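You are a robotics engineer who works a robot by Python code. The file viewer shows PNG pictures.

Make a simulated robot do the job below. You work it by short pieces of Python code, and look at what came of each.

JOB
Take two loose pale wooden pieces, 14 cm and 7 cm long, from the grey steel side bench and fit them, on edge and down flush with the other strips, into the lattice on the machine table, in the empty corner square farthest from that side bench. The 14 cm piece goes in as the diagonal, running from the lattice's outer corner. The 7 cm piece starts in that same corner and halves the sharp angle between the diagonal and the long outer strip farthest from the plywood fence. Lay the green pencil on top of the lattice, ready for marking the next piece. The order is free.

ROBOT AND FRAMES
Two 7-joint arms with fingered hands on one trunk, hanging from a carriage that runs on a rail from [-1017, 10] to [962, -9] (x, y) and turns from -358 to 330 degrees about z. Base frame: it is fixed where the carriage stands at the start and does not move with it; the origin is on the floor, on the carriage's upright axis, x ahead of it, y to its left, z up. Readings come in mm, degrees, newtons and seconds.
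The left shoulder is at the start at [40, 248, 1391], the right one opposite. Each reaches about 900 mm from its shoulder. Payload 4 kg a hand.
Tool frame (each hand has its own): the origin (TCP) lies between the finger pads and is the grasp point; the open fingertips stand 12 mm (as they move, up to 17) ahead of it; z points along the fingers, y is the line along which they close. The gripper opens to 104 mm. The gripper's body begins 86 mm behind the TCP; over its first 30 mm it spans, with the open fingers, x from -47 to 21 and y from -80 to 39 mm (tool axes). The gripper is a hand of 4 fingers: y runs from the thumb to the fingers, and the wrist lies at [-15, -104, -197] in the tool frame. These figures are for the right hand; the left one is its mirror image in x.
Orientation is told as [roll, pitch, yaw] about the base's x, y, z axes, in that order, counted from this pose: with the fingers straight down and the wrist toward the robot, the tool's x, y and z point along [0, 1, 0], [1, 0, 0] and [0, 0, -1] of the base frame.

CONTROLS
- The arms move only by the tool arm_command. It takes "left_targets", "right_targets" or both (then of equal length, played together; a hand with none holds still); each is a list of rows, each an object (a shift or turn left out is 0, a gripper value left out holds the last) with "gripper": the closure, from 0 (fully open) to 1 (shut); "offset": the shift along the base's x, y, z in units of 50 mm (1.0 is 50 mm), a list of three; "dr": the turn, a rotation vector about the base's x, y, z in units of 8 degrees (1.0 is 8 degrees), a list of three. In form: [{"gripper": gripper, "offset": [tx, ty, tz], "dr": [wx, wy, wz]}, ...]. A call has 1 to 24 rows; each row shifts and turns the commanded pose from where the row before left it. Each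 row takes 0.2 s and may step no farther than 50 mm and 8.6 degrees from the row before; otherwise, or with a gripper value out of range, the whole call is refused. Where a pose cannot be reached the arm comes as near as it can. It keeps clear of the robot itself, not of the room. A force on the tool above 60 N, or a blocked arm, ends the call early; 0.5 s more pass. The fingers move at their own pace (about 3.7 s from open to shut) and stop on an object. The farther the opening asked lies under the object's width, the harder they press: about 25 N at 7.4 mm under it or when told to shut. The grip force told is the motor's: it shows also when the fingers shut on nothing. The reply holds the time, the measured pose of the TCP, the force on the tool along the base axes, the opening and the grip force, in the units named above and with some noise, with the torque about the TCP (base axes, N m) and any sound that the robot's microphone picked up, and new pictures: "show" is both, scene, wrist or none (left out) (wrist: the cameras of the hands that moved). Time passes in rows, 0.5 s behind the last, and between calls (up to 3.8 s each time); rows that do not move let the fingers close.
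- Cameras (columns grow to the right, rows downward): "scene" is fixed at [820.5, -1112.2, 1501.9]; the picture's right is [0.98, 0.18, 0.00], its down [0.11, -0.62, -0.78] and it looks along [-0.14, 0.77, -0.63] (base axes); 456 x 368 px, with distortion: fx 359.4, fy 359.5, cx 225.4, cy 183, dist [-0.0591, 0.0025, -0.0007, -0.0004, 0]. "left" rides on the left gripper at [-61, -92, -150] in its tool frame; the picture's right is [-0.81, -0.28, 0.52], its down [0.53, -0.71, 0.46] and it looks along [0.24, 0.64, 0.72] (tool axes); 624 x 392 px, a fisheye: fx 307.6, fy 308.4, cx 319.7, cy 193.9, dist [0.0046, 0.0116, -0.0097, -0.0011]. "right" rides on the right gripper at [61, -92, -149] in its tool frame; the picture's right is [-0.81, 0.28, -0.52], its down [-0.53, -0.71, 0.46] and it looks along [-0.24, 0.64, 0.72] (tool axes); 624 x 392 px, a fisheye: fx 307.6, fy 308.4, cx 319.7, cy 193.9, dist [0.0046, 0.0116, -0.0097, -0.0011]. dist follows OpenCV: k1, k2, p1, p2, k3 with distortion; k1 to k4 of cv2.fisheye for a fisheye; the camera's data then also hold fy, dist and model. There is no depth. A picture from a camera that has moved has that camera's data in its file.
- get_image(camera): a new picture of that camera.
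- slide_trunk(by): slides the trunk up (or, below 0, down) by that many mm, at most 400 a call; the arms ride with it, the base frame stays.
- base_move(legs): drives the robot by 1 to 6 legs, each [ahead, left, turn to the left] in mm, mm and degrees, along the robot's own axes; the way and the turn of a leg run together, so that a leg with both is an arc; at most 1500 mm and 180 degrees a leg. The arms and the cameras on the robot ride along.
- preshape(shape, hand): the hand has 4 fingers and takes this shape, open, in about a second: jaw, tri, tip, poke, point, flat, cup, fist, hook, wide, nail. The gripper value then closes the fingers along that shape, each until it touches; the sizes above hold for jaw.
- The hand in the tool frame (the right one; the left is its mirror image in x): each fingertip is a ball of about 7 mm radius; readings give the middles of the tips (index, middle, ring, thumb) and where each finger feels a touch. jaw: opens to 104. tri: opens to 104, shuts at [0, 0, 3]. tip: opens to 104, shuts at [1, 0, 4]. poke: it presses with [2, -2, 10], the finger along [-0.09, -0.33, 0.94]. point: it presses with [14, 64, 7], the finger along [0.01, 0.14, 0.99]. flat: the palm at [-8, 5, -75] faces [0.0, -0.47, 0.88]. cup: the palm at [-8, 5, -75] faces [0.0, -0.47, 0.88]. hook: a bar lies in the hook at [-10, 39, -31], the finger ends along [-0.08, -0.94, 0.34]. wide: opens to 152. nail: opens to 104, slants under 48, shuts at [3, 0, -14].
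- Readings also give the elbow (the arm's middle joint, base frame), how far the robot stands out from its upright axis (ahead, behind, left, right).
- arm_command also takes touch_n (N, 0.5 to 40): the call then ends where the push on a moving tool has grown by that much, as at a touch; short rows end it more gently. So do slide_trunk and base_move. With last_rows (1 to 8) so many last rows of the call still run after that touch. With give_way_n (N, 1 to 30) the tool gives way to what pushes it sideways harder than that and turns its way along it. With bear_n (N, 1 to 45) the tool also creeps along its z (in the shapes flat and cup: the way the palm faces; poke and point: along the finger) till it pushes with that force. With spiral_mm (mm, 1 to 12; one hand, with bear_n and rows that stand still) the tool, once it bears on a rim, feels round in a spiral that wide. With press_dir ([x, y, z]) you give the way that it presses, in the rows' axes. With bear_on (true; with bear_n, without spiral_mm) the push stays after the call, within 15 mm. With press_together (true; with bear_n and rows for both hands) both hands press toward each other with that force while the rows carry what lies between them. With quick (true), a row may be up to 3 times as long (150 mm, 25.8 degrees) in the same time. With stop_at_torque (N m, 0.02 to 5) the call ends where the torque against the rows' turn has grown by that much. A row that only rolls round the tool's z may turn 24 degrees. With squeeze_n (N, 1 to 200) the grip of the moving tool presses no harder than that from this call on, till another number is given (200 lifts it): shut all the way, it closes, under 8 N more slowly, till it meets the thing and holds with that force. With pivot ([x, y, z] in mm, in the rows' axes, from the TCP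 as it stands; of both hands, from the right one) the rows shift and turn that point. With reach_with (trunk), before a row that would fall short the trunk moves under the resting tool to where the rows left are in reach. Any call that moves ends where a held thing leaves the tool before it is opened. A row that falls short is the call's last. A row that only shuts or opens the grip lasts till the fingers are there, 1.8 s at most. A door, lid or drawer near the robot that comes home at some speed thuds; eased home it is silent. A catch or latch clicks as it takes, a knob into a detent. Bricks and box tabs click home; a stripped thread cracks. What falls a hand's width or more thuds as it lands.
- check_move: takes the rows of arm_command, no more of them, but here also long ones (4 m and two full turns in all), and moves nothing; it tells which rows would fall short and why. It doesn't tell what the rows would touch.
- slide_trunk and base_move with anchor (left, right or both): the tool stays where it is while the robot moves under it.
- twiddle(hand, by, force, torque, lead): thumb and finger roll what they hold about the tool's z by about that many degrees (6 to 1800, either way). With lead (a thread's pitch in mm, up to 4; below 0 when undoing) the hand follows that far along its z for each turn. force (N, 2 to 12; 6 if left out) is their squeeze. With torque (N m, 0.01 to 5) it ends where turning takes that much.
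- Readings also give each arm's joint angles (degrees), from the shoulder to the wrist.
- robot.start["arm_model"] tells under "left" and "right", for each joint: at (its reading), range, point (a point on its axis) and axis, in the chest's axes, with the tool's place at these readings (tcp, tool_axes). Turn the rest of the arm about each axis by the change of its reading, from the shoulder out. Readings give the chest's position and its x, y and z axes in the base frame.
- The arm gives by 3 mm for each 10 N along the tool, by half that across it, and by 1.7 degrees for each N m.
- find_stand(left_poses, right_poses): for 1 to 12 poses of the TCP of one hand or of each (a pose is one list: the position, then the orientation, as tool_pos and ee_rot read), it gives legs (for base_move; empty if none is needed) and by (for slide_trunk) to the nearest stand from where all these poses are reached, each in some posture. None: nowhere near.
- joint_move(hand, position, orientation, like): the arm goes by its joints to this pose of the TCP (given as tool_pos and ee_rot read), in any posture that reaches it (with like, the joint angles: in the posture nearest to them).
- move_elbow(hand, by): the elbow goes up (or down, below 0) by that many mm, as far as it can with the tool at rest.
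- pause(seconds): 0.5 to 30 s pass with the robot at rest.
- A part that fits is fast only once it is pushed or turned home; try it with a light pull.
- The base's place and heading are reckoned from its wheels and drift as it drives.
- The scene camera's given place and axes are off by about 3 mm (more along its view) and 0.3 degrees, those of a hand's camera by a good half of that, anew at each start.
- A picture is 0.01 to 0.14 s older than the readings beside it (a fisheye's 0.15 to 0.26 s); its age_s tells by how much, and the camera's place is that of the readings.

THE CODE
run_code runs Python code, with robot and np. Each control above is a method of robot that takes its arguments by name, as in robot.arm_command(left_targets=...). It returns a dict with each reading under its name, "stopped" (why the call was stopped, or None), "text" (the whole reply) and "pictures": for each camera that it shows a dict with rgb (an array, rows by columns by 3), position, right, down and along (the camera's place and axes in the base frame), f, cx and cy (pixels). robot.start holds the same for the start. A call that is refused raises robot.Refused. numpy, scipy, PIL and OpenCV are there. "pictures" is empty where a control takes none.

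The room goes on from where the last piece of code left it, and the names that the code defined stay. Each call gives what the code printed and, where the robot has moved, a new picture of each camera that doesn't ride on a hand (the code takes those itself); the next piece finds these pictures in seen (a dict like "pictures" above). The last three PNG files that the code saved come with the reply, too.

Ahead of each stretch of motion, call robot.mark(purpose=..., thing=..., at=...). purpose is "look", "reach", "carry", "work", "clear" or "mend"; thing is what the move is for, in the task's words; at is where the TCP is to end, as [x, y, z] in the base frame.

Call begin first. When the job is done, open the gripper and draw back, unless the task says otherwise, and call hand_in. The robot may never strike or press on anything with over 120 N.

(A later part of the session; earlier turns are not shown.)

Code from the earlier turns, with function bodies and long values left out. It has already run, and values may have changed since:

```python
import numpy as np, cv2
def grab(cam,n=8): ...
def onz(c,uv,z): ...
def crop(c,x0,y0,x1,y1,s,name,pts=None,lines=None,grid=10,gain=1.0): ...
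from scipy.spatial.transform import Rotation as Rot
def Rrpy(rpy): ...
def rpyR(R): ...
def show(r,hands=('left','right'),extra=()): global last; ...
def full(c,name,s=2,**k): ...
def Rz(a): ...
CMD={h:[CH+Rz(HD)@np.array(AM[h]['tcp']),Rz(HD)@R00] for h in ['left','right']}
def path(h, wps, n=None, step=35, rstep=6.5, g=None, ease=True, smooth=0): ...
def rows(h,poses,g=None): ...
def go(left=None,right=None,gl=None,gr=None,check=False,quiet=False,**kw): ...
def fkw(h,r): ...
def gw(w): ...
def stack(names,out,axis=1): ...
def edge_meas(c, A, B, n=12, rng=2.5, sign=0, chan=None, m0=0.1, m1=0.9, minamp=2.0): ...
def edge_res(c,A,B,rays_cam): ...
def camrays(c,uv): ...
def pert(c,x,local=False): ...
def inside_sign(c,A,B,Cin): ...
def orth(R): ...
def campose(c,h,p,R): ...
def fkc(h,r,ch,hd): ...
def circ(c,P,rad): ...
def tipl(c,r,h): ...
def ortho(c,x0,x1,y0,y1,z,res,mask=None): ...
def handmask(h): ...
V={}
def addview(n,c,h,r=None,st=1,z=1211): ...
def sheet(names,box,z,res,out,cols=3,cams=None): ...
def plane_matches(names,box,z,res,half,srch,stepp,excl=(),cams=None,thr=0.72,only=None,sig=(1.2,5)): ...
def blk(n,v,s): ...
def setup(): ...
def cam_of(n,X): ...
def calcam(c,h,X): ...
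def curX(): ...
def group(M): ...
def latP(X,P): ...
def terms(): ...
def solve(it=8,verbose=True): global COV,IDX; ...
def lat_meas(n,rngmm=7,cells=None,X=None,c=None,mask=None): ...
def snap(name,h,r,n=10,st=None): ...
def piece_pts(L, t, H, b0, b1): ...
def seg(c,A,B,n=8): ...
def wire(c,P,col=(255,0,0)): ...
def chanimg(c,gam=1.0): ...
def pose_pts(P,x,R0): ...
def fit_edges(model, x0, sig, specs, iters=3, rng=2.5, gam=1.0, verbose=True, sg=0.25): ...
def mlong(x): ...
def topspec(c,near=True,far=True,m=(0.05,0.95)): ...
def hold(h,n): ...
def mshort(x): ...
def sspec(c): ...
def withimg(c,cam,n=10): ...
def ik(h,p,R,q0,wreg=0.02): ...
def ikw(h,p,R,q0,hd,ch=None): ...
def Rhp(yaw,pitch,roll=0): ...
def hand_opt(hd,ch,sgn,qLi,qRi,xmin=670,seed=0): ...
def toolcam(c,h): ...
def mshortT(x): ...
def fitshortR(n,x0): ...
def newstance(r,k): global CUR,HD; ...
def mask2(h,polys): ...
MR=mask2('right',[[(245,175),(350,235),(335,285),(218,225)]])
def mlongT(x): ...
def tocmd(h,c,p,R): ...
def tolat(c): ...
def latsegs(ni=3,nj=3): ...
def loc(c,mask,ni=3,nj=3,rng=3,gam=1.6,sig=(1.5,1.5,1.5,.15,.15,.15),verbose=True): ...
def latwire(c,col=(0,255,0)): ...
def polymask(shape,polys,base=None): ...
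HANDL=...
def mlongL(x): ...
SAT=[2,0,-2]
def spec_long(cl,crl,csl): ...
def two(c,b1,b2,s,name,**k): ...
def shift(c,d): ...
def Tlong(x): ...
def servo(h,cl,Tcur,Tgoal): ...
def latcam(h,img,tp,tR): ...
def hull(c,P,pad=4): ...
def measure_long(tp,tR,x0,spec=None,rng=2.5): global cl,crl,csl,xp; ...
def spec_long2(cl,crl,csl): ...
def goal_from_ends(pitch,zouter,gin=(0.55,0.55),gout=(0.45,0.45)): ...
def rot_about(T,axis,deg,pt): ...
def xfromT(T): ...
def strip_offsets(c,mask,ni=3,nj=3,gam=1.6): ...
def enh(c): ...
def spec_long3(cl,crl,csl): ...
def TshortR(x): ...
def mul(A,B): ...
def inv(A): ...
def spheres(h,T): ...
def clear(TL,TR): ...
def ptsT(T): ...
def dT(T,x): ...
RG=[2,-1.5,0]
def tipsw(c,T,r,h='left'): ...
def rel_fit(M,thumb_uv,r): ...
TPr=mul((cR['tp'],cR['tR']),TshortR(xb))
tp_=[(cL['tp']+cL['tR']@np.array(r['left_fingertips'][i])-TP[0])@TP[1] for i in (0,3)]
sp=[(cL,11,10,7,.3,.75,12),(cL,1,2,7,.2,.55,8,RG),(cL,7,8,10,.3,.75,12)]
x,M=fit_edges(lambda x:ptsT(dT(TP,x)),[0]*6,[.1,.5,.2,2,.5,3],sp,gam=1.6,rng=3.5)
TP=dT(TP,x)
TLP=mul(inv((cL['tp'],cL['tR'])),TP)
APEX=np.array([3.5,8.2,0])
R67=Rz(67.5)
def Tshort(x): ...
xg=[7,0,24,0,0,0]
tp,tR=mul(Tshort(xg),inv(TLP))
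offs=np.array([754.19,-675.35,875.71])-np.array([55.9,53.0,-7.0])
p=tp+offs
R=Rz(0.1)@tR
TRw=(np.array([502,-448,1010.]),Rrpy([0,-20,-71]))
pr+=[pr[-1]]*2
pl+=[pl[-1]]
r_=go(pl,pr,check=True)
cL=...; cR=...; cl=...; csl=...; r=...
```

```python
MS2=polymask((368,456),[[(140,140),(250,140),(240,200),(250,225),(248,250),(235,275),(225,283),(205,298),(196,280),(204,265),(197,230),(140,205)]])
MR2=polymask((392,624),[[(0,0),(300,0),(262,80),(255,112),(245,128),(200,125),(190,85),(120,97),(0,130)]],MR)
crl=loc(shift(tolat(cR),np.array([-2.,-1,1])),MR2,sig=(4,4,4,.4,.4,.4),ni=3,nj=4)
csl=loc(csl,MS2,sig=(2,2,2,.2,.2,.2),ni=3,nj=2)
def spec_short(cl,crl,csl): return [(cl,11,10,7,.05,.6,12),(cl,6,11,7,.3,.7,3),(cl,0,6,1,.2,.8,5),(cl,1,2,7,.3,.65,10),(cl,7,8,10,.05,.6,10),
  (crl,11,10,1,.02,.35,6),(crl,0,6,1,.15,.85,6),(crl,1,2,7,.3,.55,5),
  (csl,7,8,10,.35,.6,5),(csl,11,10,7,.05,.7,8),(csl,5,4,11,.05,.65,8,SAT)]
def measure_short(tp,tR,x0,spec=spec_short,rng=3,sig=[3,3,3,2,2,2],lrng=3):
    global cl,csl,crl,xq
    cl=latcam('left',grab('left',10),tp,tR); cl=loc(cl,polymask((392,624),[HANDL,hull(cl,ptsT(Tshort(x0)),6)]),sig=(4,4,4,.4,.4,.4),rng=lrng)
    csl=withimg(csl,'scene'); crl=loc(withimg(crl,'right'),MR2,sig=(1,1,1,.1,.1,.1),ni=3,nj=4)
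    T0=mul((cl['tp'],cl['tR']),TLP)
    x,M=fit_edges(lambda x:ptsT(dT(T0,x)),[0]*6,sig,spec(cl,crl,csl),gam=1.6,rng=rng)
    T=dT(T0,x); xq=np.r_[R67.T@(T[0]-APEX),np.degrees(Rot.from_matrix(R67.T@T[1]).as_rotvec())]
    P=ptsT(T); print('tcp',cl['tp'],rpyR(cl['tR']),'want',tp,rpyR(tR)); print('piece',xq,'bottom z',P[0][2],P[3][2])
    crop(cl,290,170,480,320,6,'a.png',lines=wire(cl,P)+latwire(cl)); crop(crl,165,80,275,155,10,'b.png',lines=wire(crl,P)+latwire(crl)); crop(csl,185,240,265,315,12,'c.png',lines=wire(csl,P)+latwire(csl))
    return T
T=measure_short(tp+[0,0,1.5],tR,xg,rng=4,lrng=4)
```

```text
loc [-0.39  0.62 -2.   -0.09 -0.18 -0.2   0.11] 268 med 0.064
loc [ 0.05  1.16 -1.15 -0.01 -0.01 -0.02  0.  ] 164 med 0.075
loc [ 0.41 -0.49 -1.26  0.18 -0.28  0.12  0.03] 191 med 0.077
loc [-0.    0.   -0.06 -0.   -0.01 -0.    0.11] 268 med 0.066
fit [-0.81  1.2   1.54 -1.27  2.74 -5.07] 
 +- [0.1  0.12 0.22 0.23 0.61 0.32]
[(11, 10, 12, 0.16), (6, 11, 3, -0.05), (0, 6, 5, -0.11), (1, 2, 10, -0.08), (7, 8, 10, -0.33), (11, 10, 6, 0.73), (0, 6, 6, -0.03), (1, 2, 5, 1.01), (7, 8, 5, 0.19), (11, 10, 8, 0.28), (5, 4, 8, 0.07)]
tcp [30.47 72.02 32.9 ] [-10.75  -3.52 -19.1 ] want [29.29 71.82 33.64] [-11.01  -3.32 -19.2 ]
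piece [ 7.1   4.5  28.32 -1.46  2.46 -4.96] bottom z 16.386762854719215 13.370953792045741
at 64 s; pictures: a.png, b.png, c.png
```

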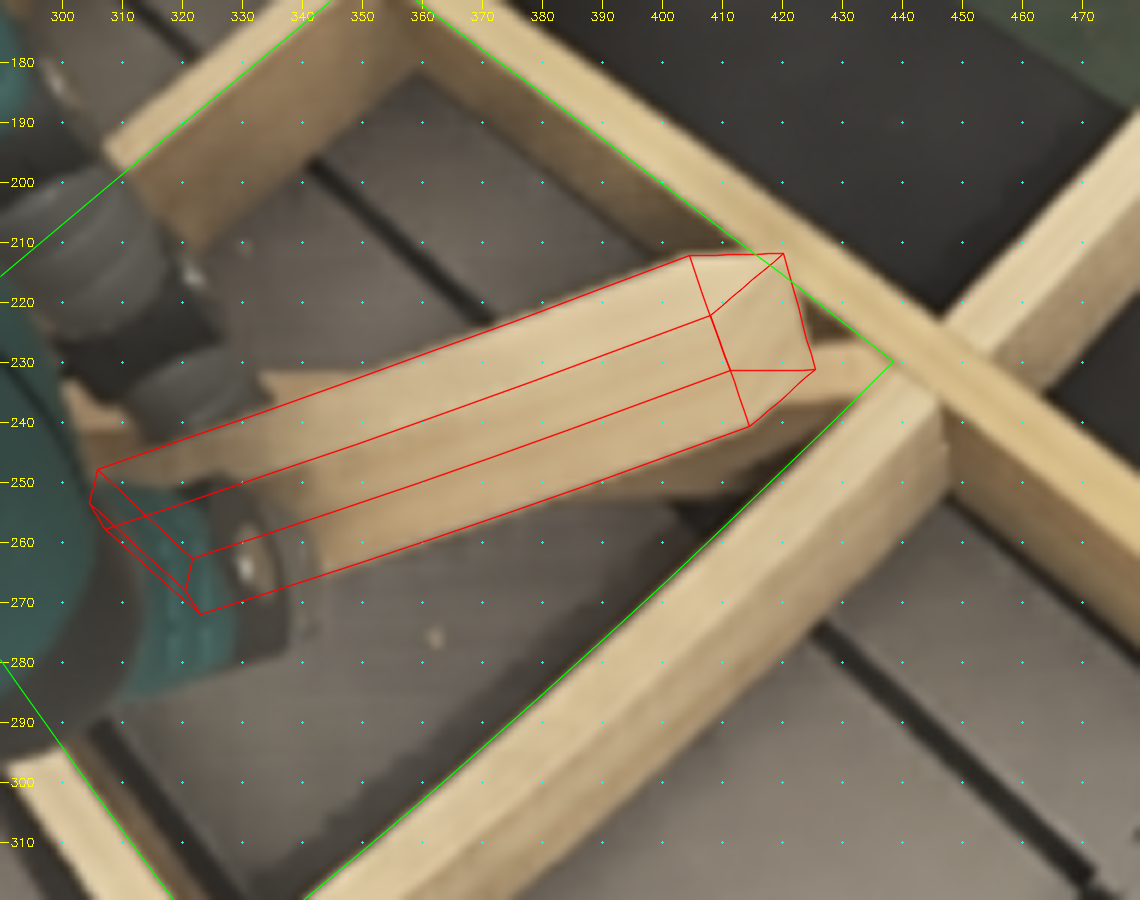

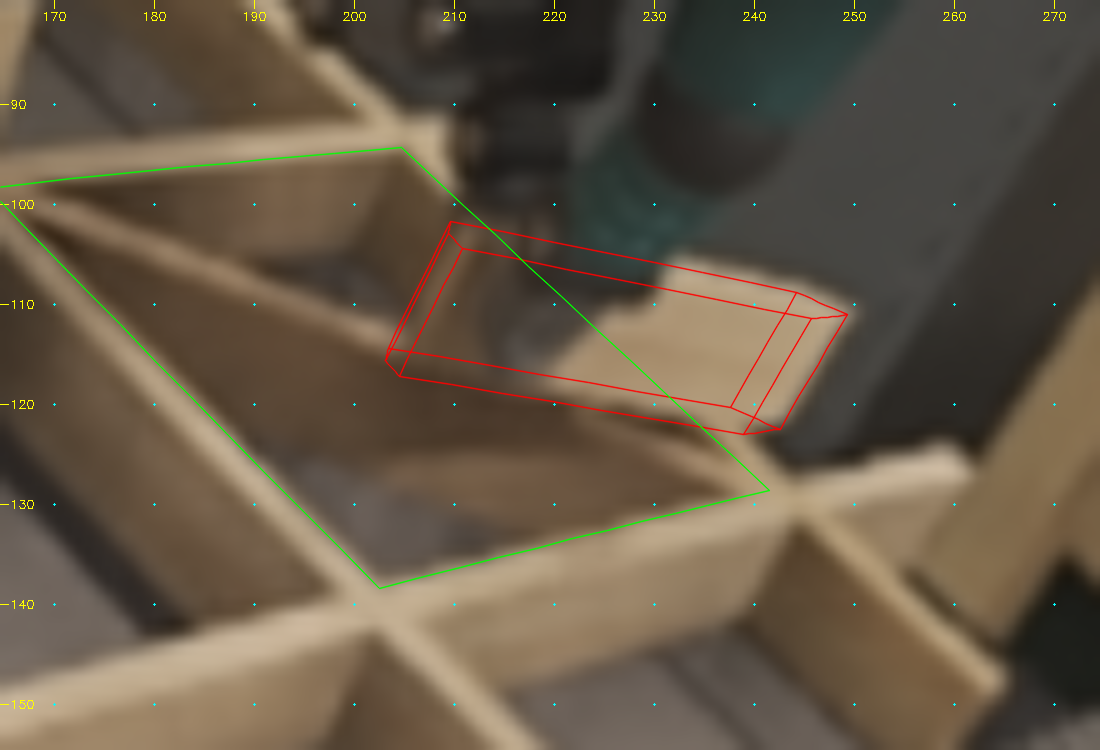

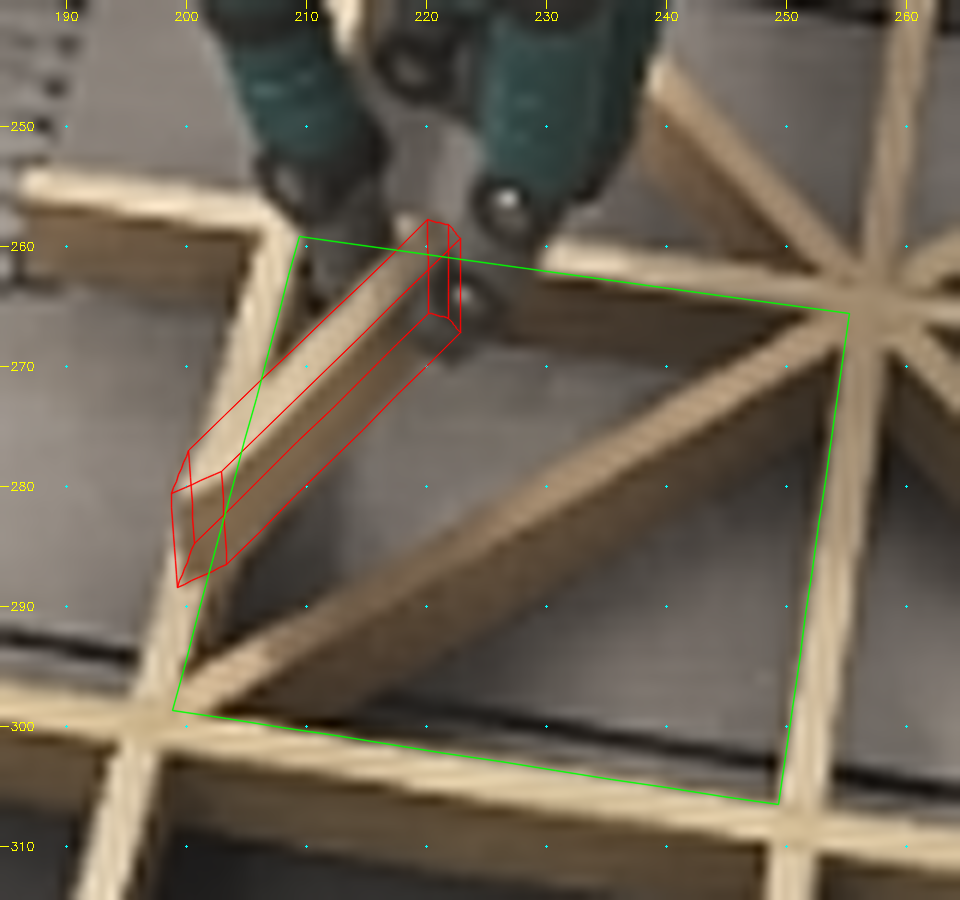

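```python
TLP=mul(inv((cl['tp'],cl['tR'])),T)
T=measure_short(cl['tp'],cl['tR'],xq,rng=2.5,sig=[5,5,5,4,4,4]); TLP=mul(inv((cl['tp'],cl['tR'])),T)
xg=[7,0,14,0,0,0]
p,R,tp,tR=servo('left',cl,T,Tshort(xg))
pl=path('left',[(p,R)],n=4); r=go(pl+[pl[-1]])
T=measure_short(tp,tR,xg,sig=[3,3,3,3,3,3])
```

```text
loc [ 0.55 -0.23  0.08  0.07  0.07 -0.03  0.02] 200 med 0.08
loc [ 0.01 -0.   -0.03 -0.   -0.    0.    0.11] 268 med 0.063
fit [ 0.    0.15  0.29 -0.09  0.31 -0.22] 
 +- [0.1  0.12 0.21 0.23 0.58 0.31]
[(11, 10, 12, 0.14), (6, 11, 3, -0.01), (0, 6, 5, -0.14), (1, 2, 10, -0.08), (7, 8, 10, -0.31), (11, 10, 6, 0.51), (0, 6, 6, 0.02), (1, 2, 5, 0.81), (7, 8, 5, 0.18), (11, 10, 8, 0.3), (5, 4, 8, 0.09)]
tcp [30.84 71.93 32.85] [-10.7   -3.44 -19.14] want [30.47 72.02 32.9 ] [-10.75  -3.52 -19.1 ]
piece [ 7.23  4.51 28.79 -1.44  2.73 -5.21] bottom z 16.856766844736 13.50385325520684
t 65.2 stopped: None
left pos [727.4, -653.7, 905.8] rot [-8.1, -1.8, -13.9] F [0.2, 0.1, 0.1] T [0.02, 0.02, 0.02] w 2.4 g 10.3
   tips [[-2.9, 8.2, 4.5], [7.7, -3.0, -57.9], [24.1, -4.0, -66.5], [-2.0, -9.9, 2.9]] q [49.6, 10.1, -28.1, 64.1, -9.6, -93.4, 81.4] elb [675.7, -239.7, 1020.2]
left_touch [[-3.0, 4.0, 3.7], None, None, [-3.1, -2.9, 3.3]]
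left joints allow a turn about the tool's z of [150.0, -40.0]
base [329.6, -2.4, -79.1] chest [330.4, -3.3, 1209.5]
left cmd [ 726.56 -656.38  902.95] [ -8.15  -2.16 -14.03] fk [ 727.24 -655.04  904.91] [ -8.1   -1.85 -14.06]
loc [ 0.83  1.83  1.31 -0.45  0.35 -0.07  0.08] 192 med 0.106
loc [ 0.54 -0.44 -0.06 -0.07  0.06 -0.02  0.09] 255 med 0.07
fit [-0.74  0.17  1.03 -0.74 -0.16  3.32] 
 +- [0.08 0.13 0.24 0.23 0.56 0.31]
[(11, 10, 12, 0.1), (6, 11, 3, 0.0), (0, 6, 4, 0.04), (1, 2, 10, -0.06), (7, 8, 10, -0.19), (11, 10, 6, 0.3), (0, 6, 6, -0.1), (1, 2, 5, 0.63), (7, 8, 5, 0.15), (11, 10, 8, 0.23), (5, 4, 8, -0.02)]
tcp [29.72 72.58 21.51] [ -8.36  -2.05 -14.12] want [29.82 72.09 20.95] [ -7.83  -2.28 -14.07]
piece [ 6.71 -2.36 16.05 -0.57  0.38  3.26] bottom z 4.103243761854976 3.600014636077958
at 65 s; pictures: scene, a.png, b.png, c.png
```

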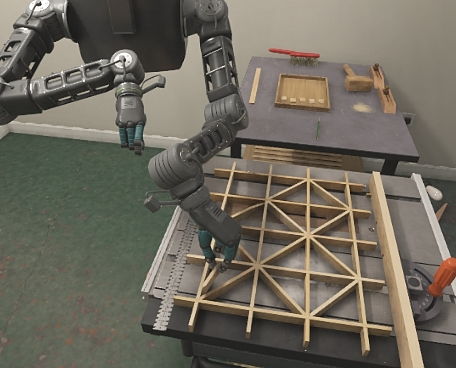

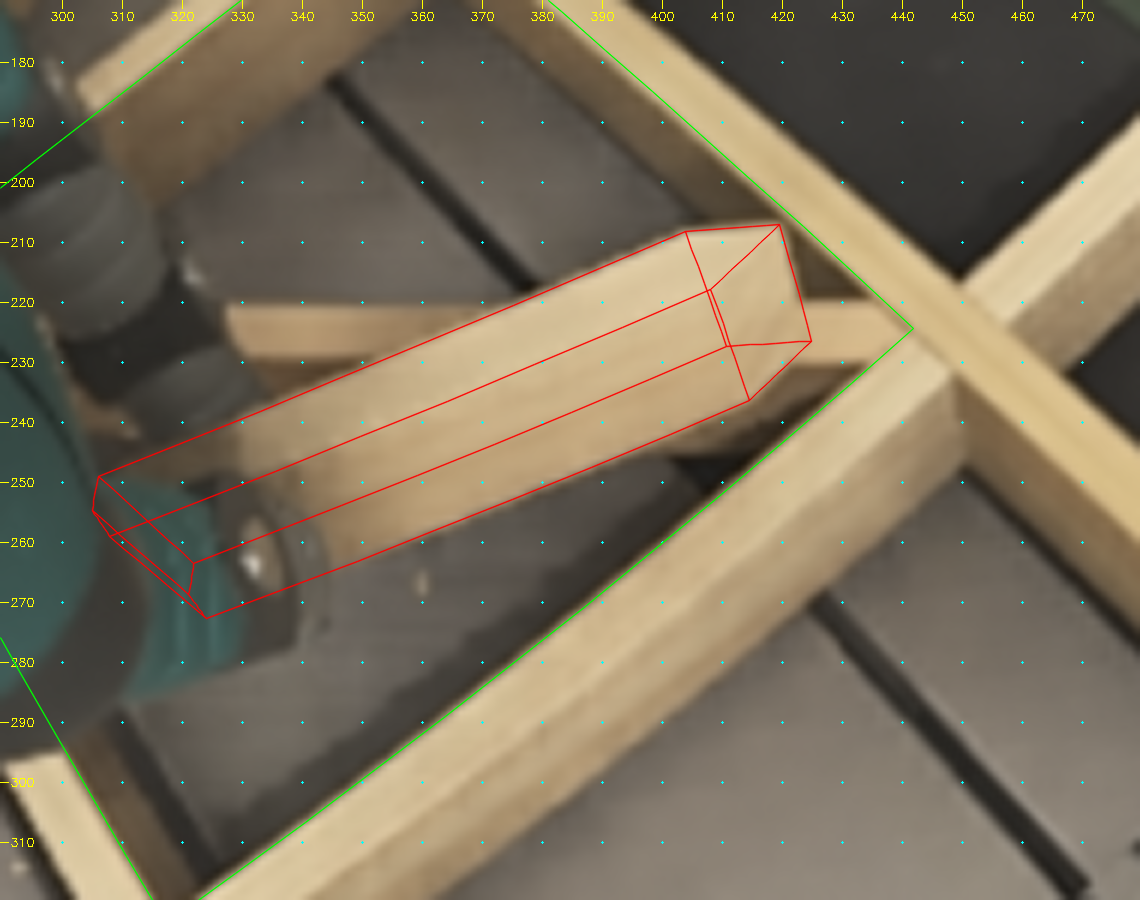

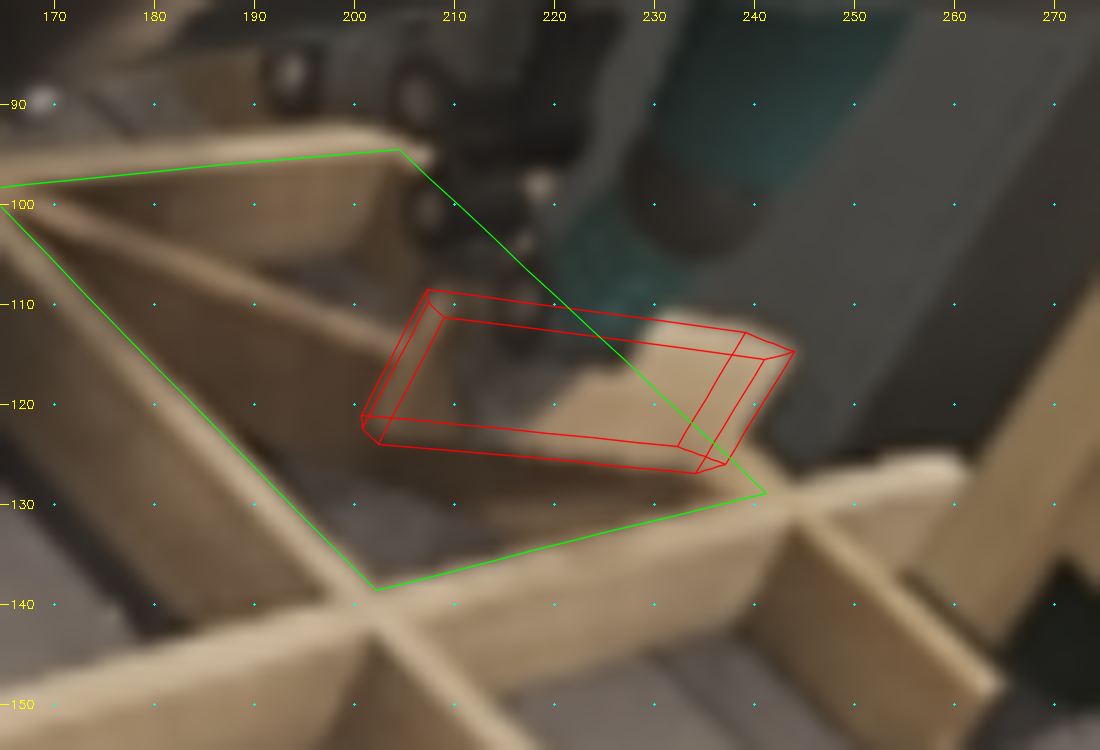

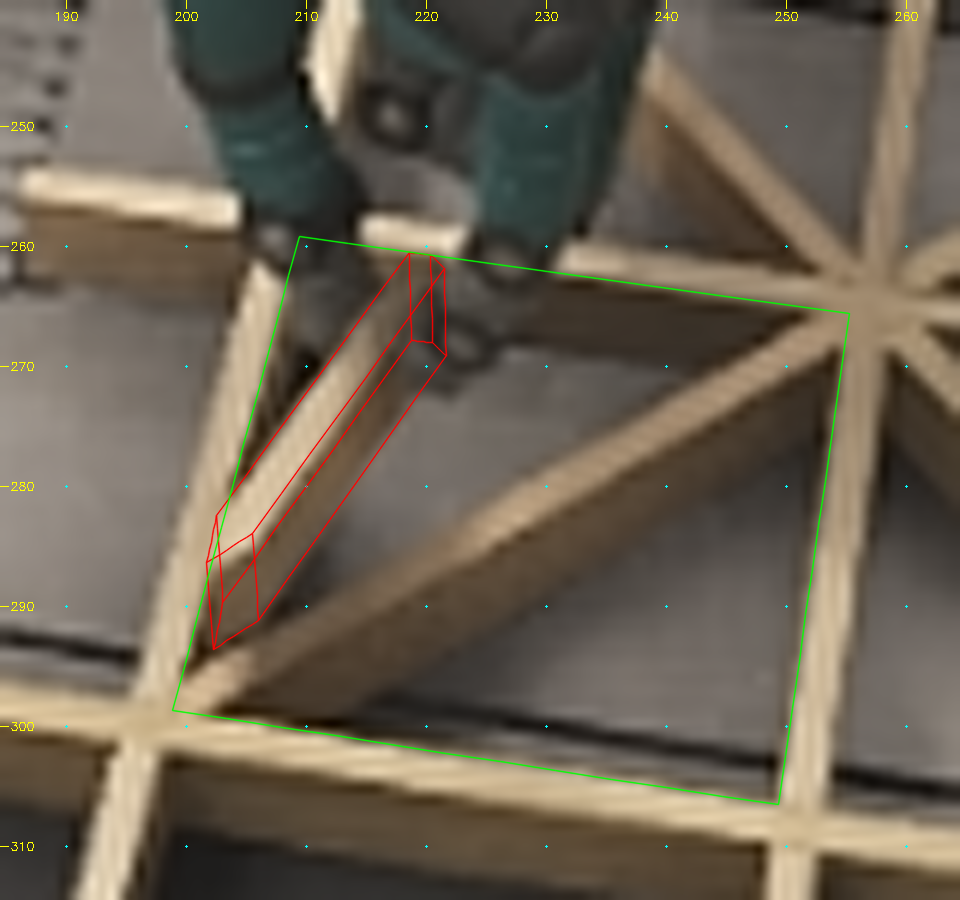

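```python
TLP=mul(inv((cl['tp'],cl['tR'])),T)
g1=[12,-0.8,13.5,0,0,0.8]; xg=[11,-0.8,-6,0,0,0.8]
a=servo('left',cl,T,Tshort(g1)); p,R,tp,tR=servo('left',cl,T,Tshort(xg))
pl=path('left',[(a[0],a[1]),(p,R)],n=7,step=4,rstep=2,ease=False); r=go(pl+[pl[-1]],touch_n=3)
def spec_short2(cl,crl,csl): return [(cl,11,10,7,.05,.6,12),(cl,6,11,7,.3,.7,3),(cl,6,7,11,.3,.7,3),(cl,1,2,7,.35,.65,10),(cl,7,8,10,.05,.6,10),
  (csl,7,8,10,.2,.6,6),(csl,11,10,7,.05,.7,8),(csl,6,11,7,.3,.7,2),(csl,5,4,11,.3,.65,6,SAT)]
T=measure_short(tp,tR,xg,spec_short2,sig=[1,1,1,2,2,3])
```

```text
t 67.0 stopped: None
left pos [731.5, -651.3, 882.4] rot [-7.7, -1.7, -16.2] F [0.0, -0.4, -0.2] T [0.02, 0.01, 0.02] w 2.4 g 10.1
   tips [[-2.9, 8.2, 4.5], [7.7, -3.0, -57.9], [24.1, -4.0, -66.5], [-2.0, -9.9, 2.9]] q [47.6, 10.8, -28.1, 64.0, -9.0, -90.4, 80.2] elb [677.1, -234.6, 1014.1]
left_touch [[-2.5, 4.1, 3.9], None, None, [-2.5, -2.9, 2.6]]
left joints allow a turn about the tool's z of [140.0, -40.0]
base [329.6, -2.4, -79.1] chest [330.4, -3.1, 1209.5]
left cmd [ 729.31 -652.85  881.33] [ -7.7   -1.63 -16.5 ] fk [ 730.01 -652.27  882.55] [ -7.63  -1.63 -16.36]
loc [-0.92 -1.92 -0.36  0.28 -0.28  0.09  0.02] 191 med 0.081
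loc [-0.09  0.21 -0.08 -0.02 -0.02  0.02  0.1 ] 205 med 0.067
fit [ 0.16 -0.25 -0.15  0.72 -2.46  0.98] 
 +- [0.21 0.15 0.26 0.2  0.55 0.34]
[(11, 10, 12, 0.05), (6, 11, 3, -0.08), (6, 7, 3, -0.08), (1, 2, 10, 0.01), (7, 8, 10, -0.04), (7, 8, 6, 0.06), (11, 10, 8, 0.07), (6, 11, 2, -0.07), (5, 4, 3, -0.57)]
tcp [32.3  75.1   0.09] [ -7.56  -1.72 -16.51] want [32.47 76.11 -0.12] [ -7.91  -1.53 -16.59]
piece [10.28 -2.23 -8.49  0.58 -2.82  1.87] bottom z -20.424512697776443 -16.861477935493767
at 67 s; pictures: scene, a.png, b.png, c.png
```

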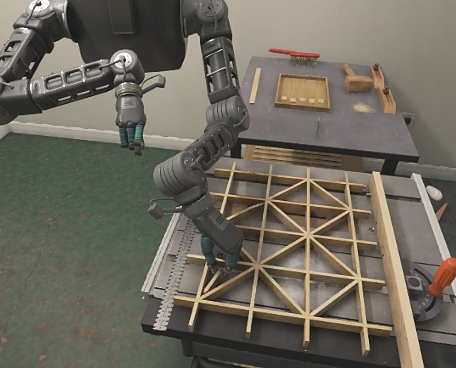

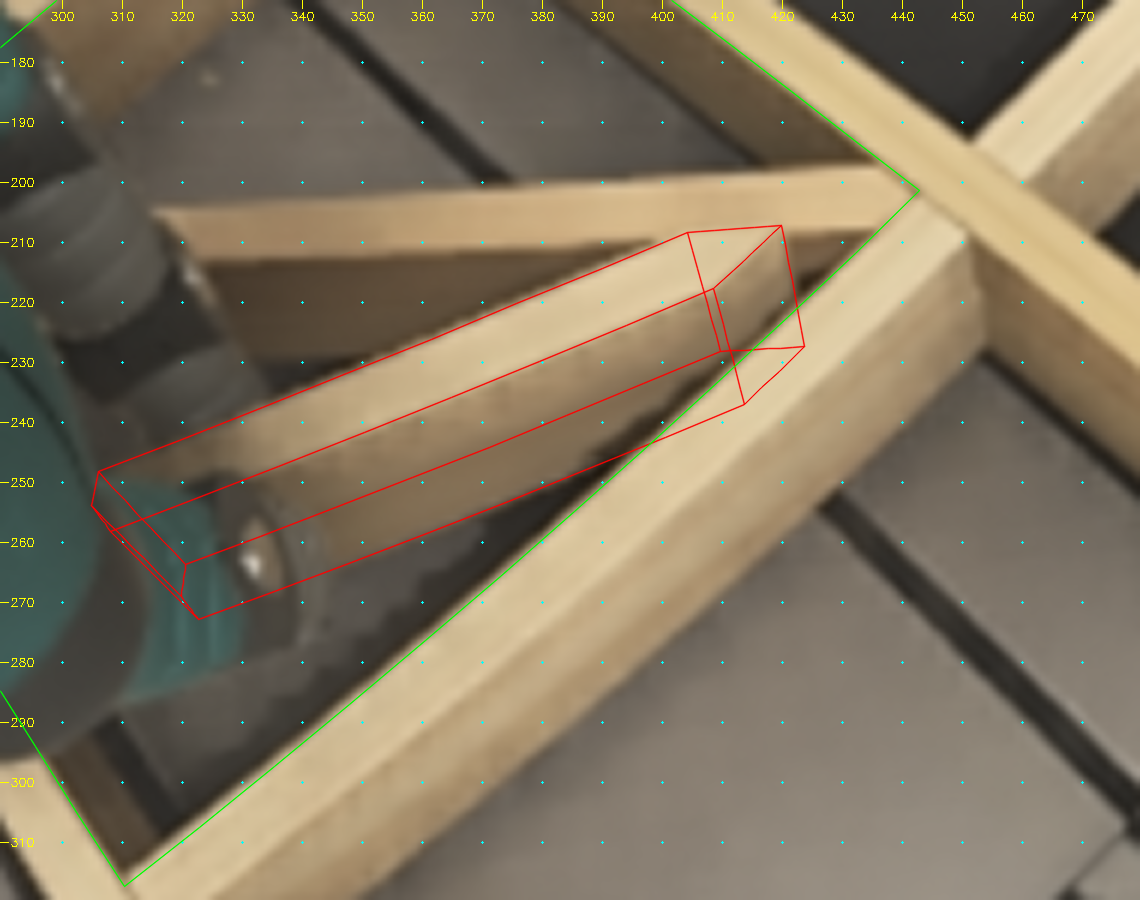

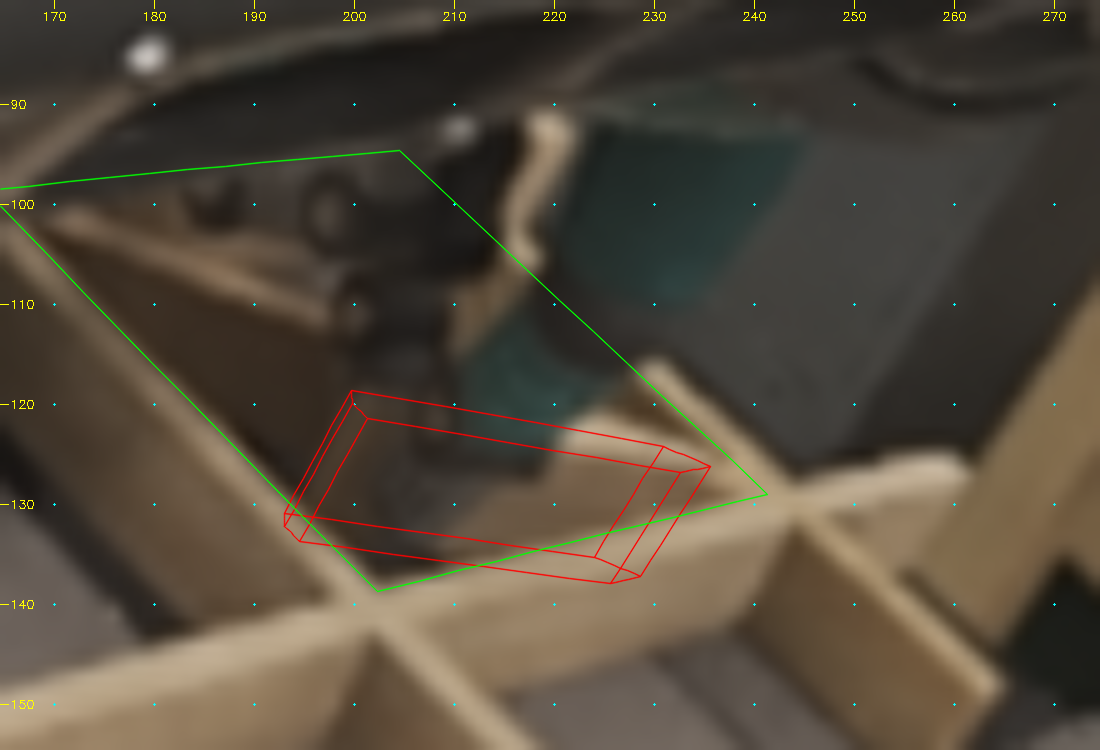

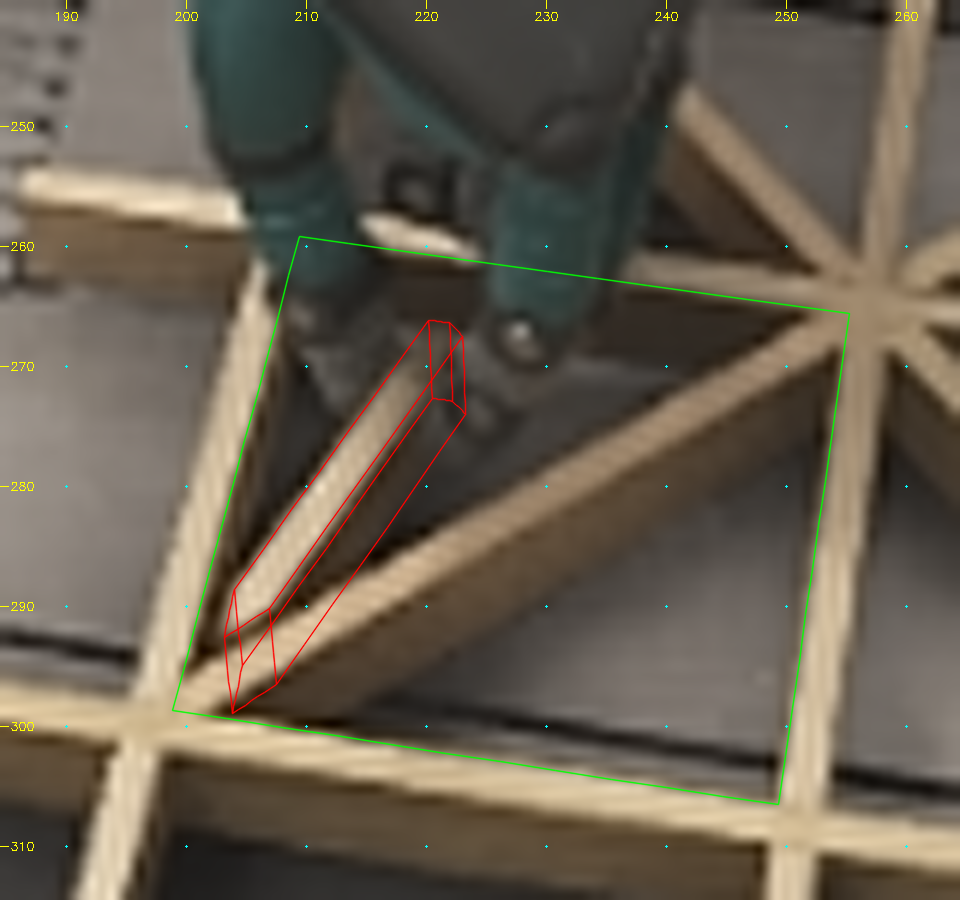

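```python
def wall_fit(c):
    cg=chanimg(c,1.6); o={}
    for n,A,B,Ci in [('diag+',[8,12.95,0],[45,49.95,0],[20,20,0]),('diag-',[16,11.05,0],[60,55.05,0],[20,20,0]),('x+',[3.5,25,0],[3.5,90,0],[0,50,0]),('x-',[-3.5,15,0],[-3.5,90,0],[0,50,0])]:
        A,B,Ci=map(np.array,(A,B,Ci)); uv=edge_meas(cg,A,B,20,2,inside_sign(c,A,B,Ci),[.6,.5,-.1],0,1,4)
        if len(uv)>2:
            Q=onz(c,uv,0); o[n]=(round(float(np.median(Q[:,1]-Q[:,0] if n[0]=='d' else Q[:,0])),2),len(uv))
    print(o)
wall_fit(cl)
T=mul((cl['tp'],cl['tR']),TLP); print(R67.T@(T[0]-APEX),np.degrees(Rot.from_matrix(R67.T@T[1]).as_rotvec()))
xg=[1.0,0,-10,0,0,0]
p,R,tp,tR=servo('left',cl,T,Tshort(xg))
robot.mark(purpose='carry',thing='7 cm wooden piece',at=[float(v) for v in p])
pl=path('left',[(p,R)],n=5); r=go(pl+[pl[-1]],touch_n=2.5)
def spec_short3(cl,crl,csl): return [(cl,11,10,7,.12,.6,12),(cl,1,2,7,.4,.65,10),(cl,7,8,10,.08,.6,10),
  (csl,7,8,10,.2,.6,6),(csl,11,10,7,.15,.7,8),(crl,7,8,10,.15,.35,4)]
T=measure_short(tp,tR,xg,spec_short3,sig=[.3,1,.5,2,1,3]); wall_fit(cl)
crop(cl,380,175,460,245,14,'b.png',grid=0)
```

```text
{'diag+': (4.69, 17), 'diag-': (-5.35, 20), 'x+': (3.77, 20), 'x-': (-3.51, 20)}
[10.04 -1.14 -6.19] [-0.16 -0.36  0.89]
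t 68.5 stopped: None
left pos [726.8, -659.8, 879.5] rot [-8.0, -1.2, -17.2] F [0.3, -0.9, 0.5] T [0.0, -0.02, 0.01] w 2.4 g 9.9
   tips [[-2.9, 8.2, 4.5], [7.7, -3.0, -57.9], [24.1, -4.0, -66.5], [-2.0, -9.9, 2.9]] q [48.6, 9.9, -28.1, 61.4, -8.7, -88.5, 79.8] elb [672.5, -241.1, 1019.7]
left_touch [[-2.9, 3.8, 3.4], None, None, [-1.4, -3.7, 3.3]]
left joints allow a turn about the tool's z of [140.0, -30.0]
base [329.6, -2.4, -79.1] chest [330.5, -3.2, 1209.5]
left cmd [ 725.74 -661.12  877.12] [ -8.05  -1.44 -17.38] fk [ 726.46 -660.36  878.76] [ -7.83  -1.19 -17.33]
loc [ 1.15  0.34 -0.75  0.21  0.23 -0.14  0.01] 167 med 0.074
loc [-0.12  0.2  -0.04  0.01 -0.03 -0.03  0.11] 207 med 0.077
fit [-0.   -0.07  0.23  0.34 -0.91  0.57] 
 +- [0.3  0.15 0.25 0.32 0.7  0.45]
[(11, 10, 12, 0.05), (1, 2, 5, -0.15), (7, 8, 10, -0.01), (7, 8, 6, -0.04), (11, 10, 8, -0.03), (7, 8, 4, -0.29)]
tcp [29.28 67.48 -5.24] [ -7.78  -1.25 -17.53] want [28.72 66.84 -4.12] [ -7.91  -1.53 -17.39]
piece [  1.83  -0.66 -11.8    0.63  -1.02   0.43] bottom z -23.746513878535474 -22.462578068461518
{'diag+': (3.86, 18), 'diag-': (-6.09, 18), 'x+': (3.99, 20), 'x-': (-3.35, 20)}
at 69 s; pictures: scene, a.png, c.png, b.png
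```

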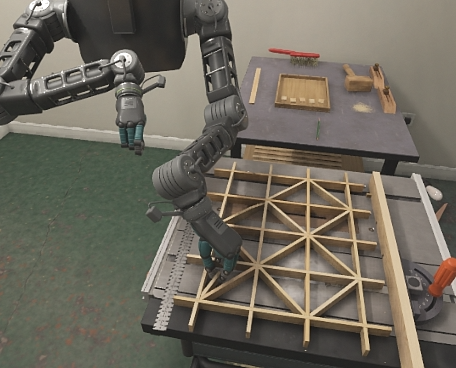

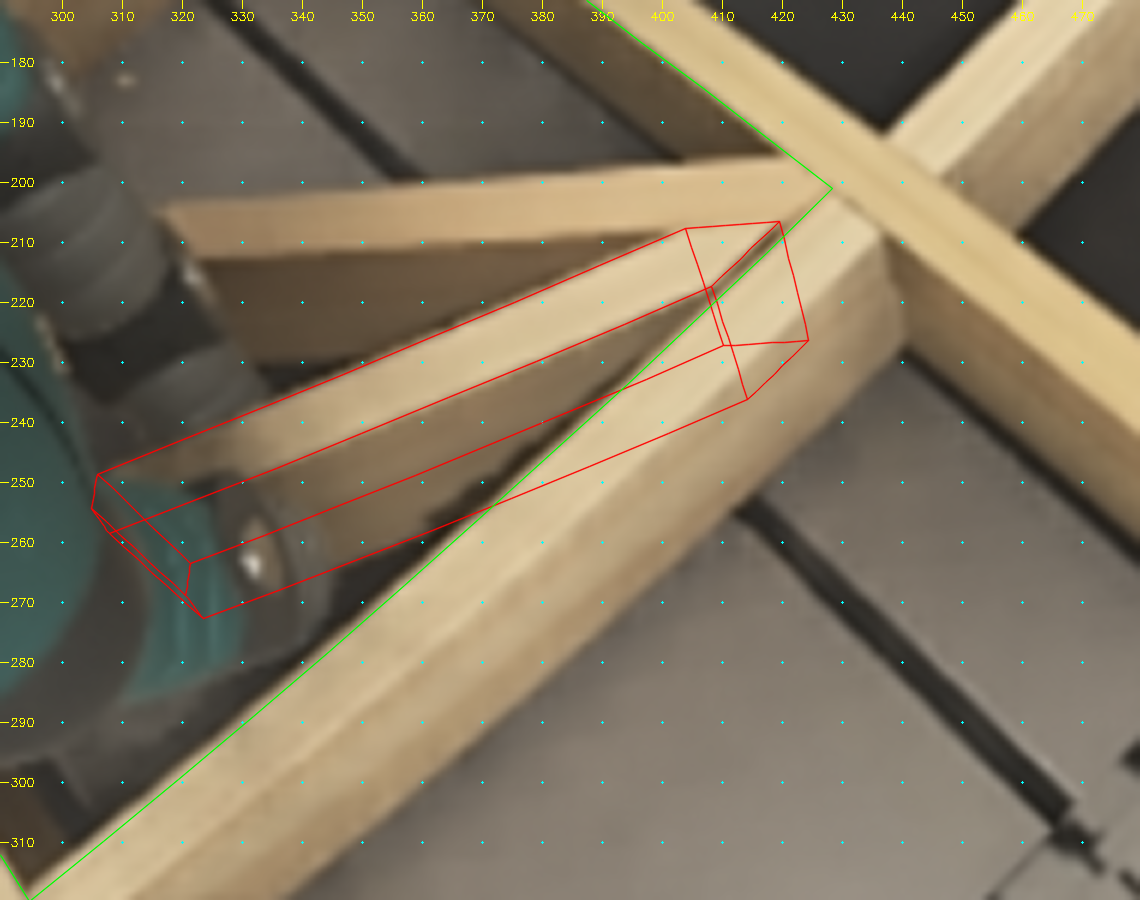

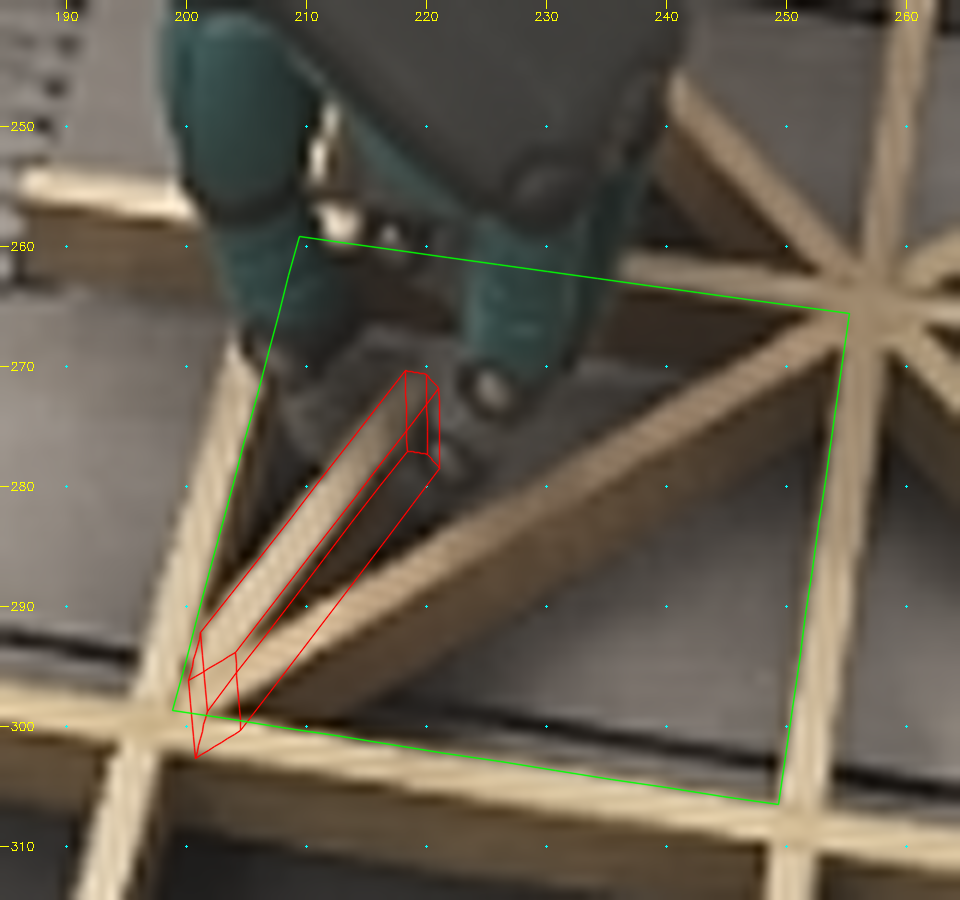

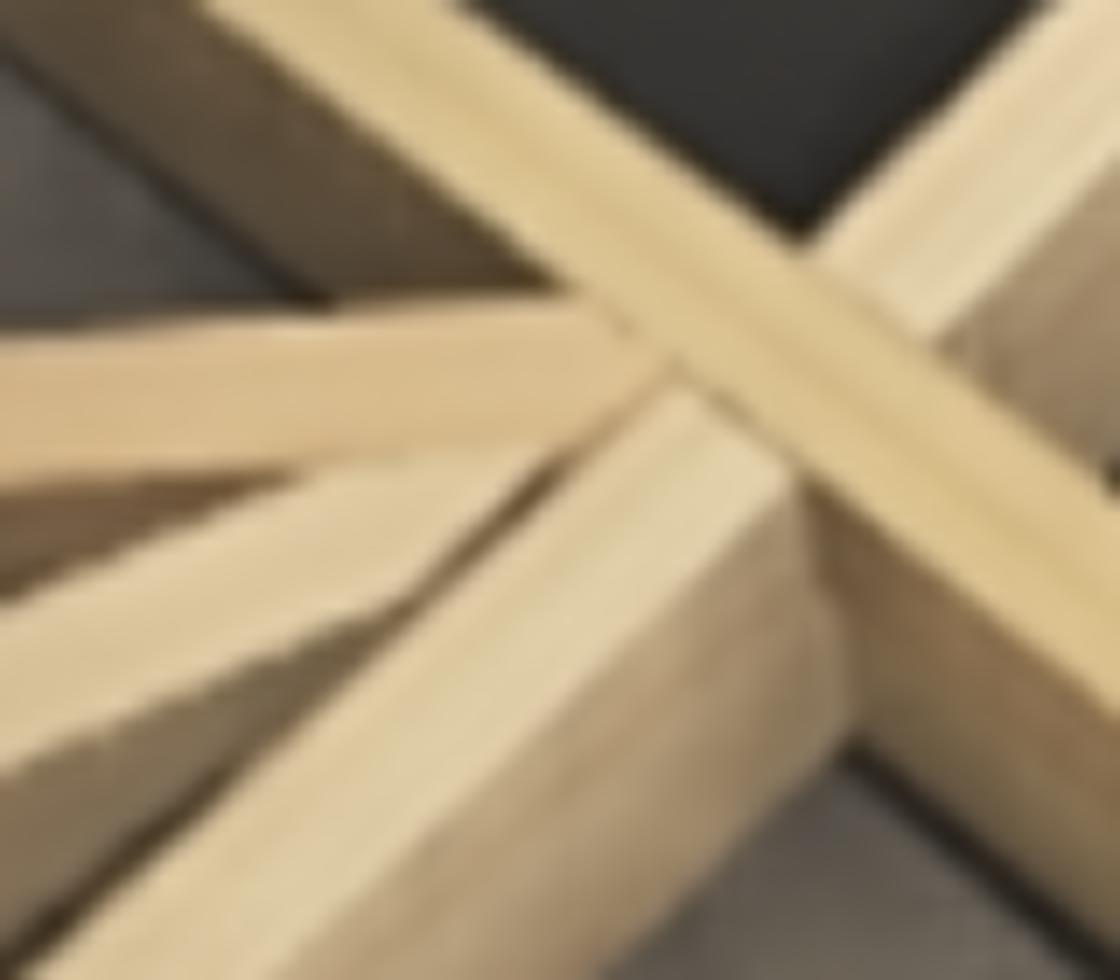

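```python
robot.mark(purpose='work',thing='7 cm wooden piece',at=[725,-662,875])
d=R67@np.array([-1.6,0.25,0]); p0,R=CMD['left']
pl=[[p0+d*0.6,R],[p0+d+[0,0,-0.6],R],[p0+d+[0,0,-1.5],R],[p0+d+[0,0,-2.2],R]]; r=go(pl+[pl[-1]]*2,touch_n=4)
T=measure_short(cl['tp']+d+[0,0,-1],cl['tR'],[0,0,-12,0,0,0],spec_short3,sig=[.3,1,.5,2,1,3]); wall_fit(cl)
crop(cl,380,175,460,245,14,'b.png',grid=0)
```

```text
t 70.1 stopped: None
left pos [725.7, -661.7, 877.8] rot [-8.1, -1.2, -17.2] F [0.0, 0.7, 2.8] T [-0.01, 0.02, -0.03] w 2.3 g 10.1
   tips [[-2.9, 8.2, 4.5], [7.7, -3.0, -57.9], [24.1, -4.0, -66.5], [-2.0, -9.9, 2.9]] q [48.8, 9.7, -28.1, 60.9, -8.8, -88.2, 80.0] elb [672.3, -243.1, 1019.3]
left_mean force [-0.05, 0.37, 2.03]
left_touch [[-2.6, 3.9, 4.4], None, None, [-2.2, -2.5, 2.7]]
right_mean force [0.13, -0.27, -0.3]
left joints allow a turn about the tool's z of [140.0, -30.0]
base [329.6, -2.4, -79.1] chest [330.6, -3.3, 1209.5]
left cmd [ 724.89 -662.5   874.92] [ -8.05  -1.44 -17.38] fk [ 726.03 -661.95  878.4 ] [ -7.98  -1.2  -17.24]
loc [ 0.06 -0.   -0.05 -0.07  0.01 -0.02  0.02] 163 med 0.074
loc [-0.   -0.12  0.09 -0.   -0.01  0.01  0.12] 207 med 0.086
fit [-0.   -0.05  0.79 -0.64 -0.15  1.02] 
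 +- [0.3  0.16 0.24 0.48 0.64 0.42]
[(11, 10, 12, 0.02), (1, 2, 4, 0.02), (7, 8, 10, 0.01), (7, 8, 6, -0.06), (11, 10, 8, -0.03), (7, 8, 4, -0.26)]
tcp [28.47 65.85 -6.32] [ -7.85  -1.26 -17.55] want [28.44 66.09 -6.24] [ -7.78  -1.25 -17.53]
piece [  0.01  -0.88 -11.58  -0.36  -0.19   0.85] bottom z -23.526162688961193 -23.292897234292507
{'diag+': (3.41, 14), 'diag-': (-6.55, 15), 'x+': (4.15, 20), 'x-': (-3.19, 20)}
at 70 s; pictures: scene, a.png, c.png, b.png
```

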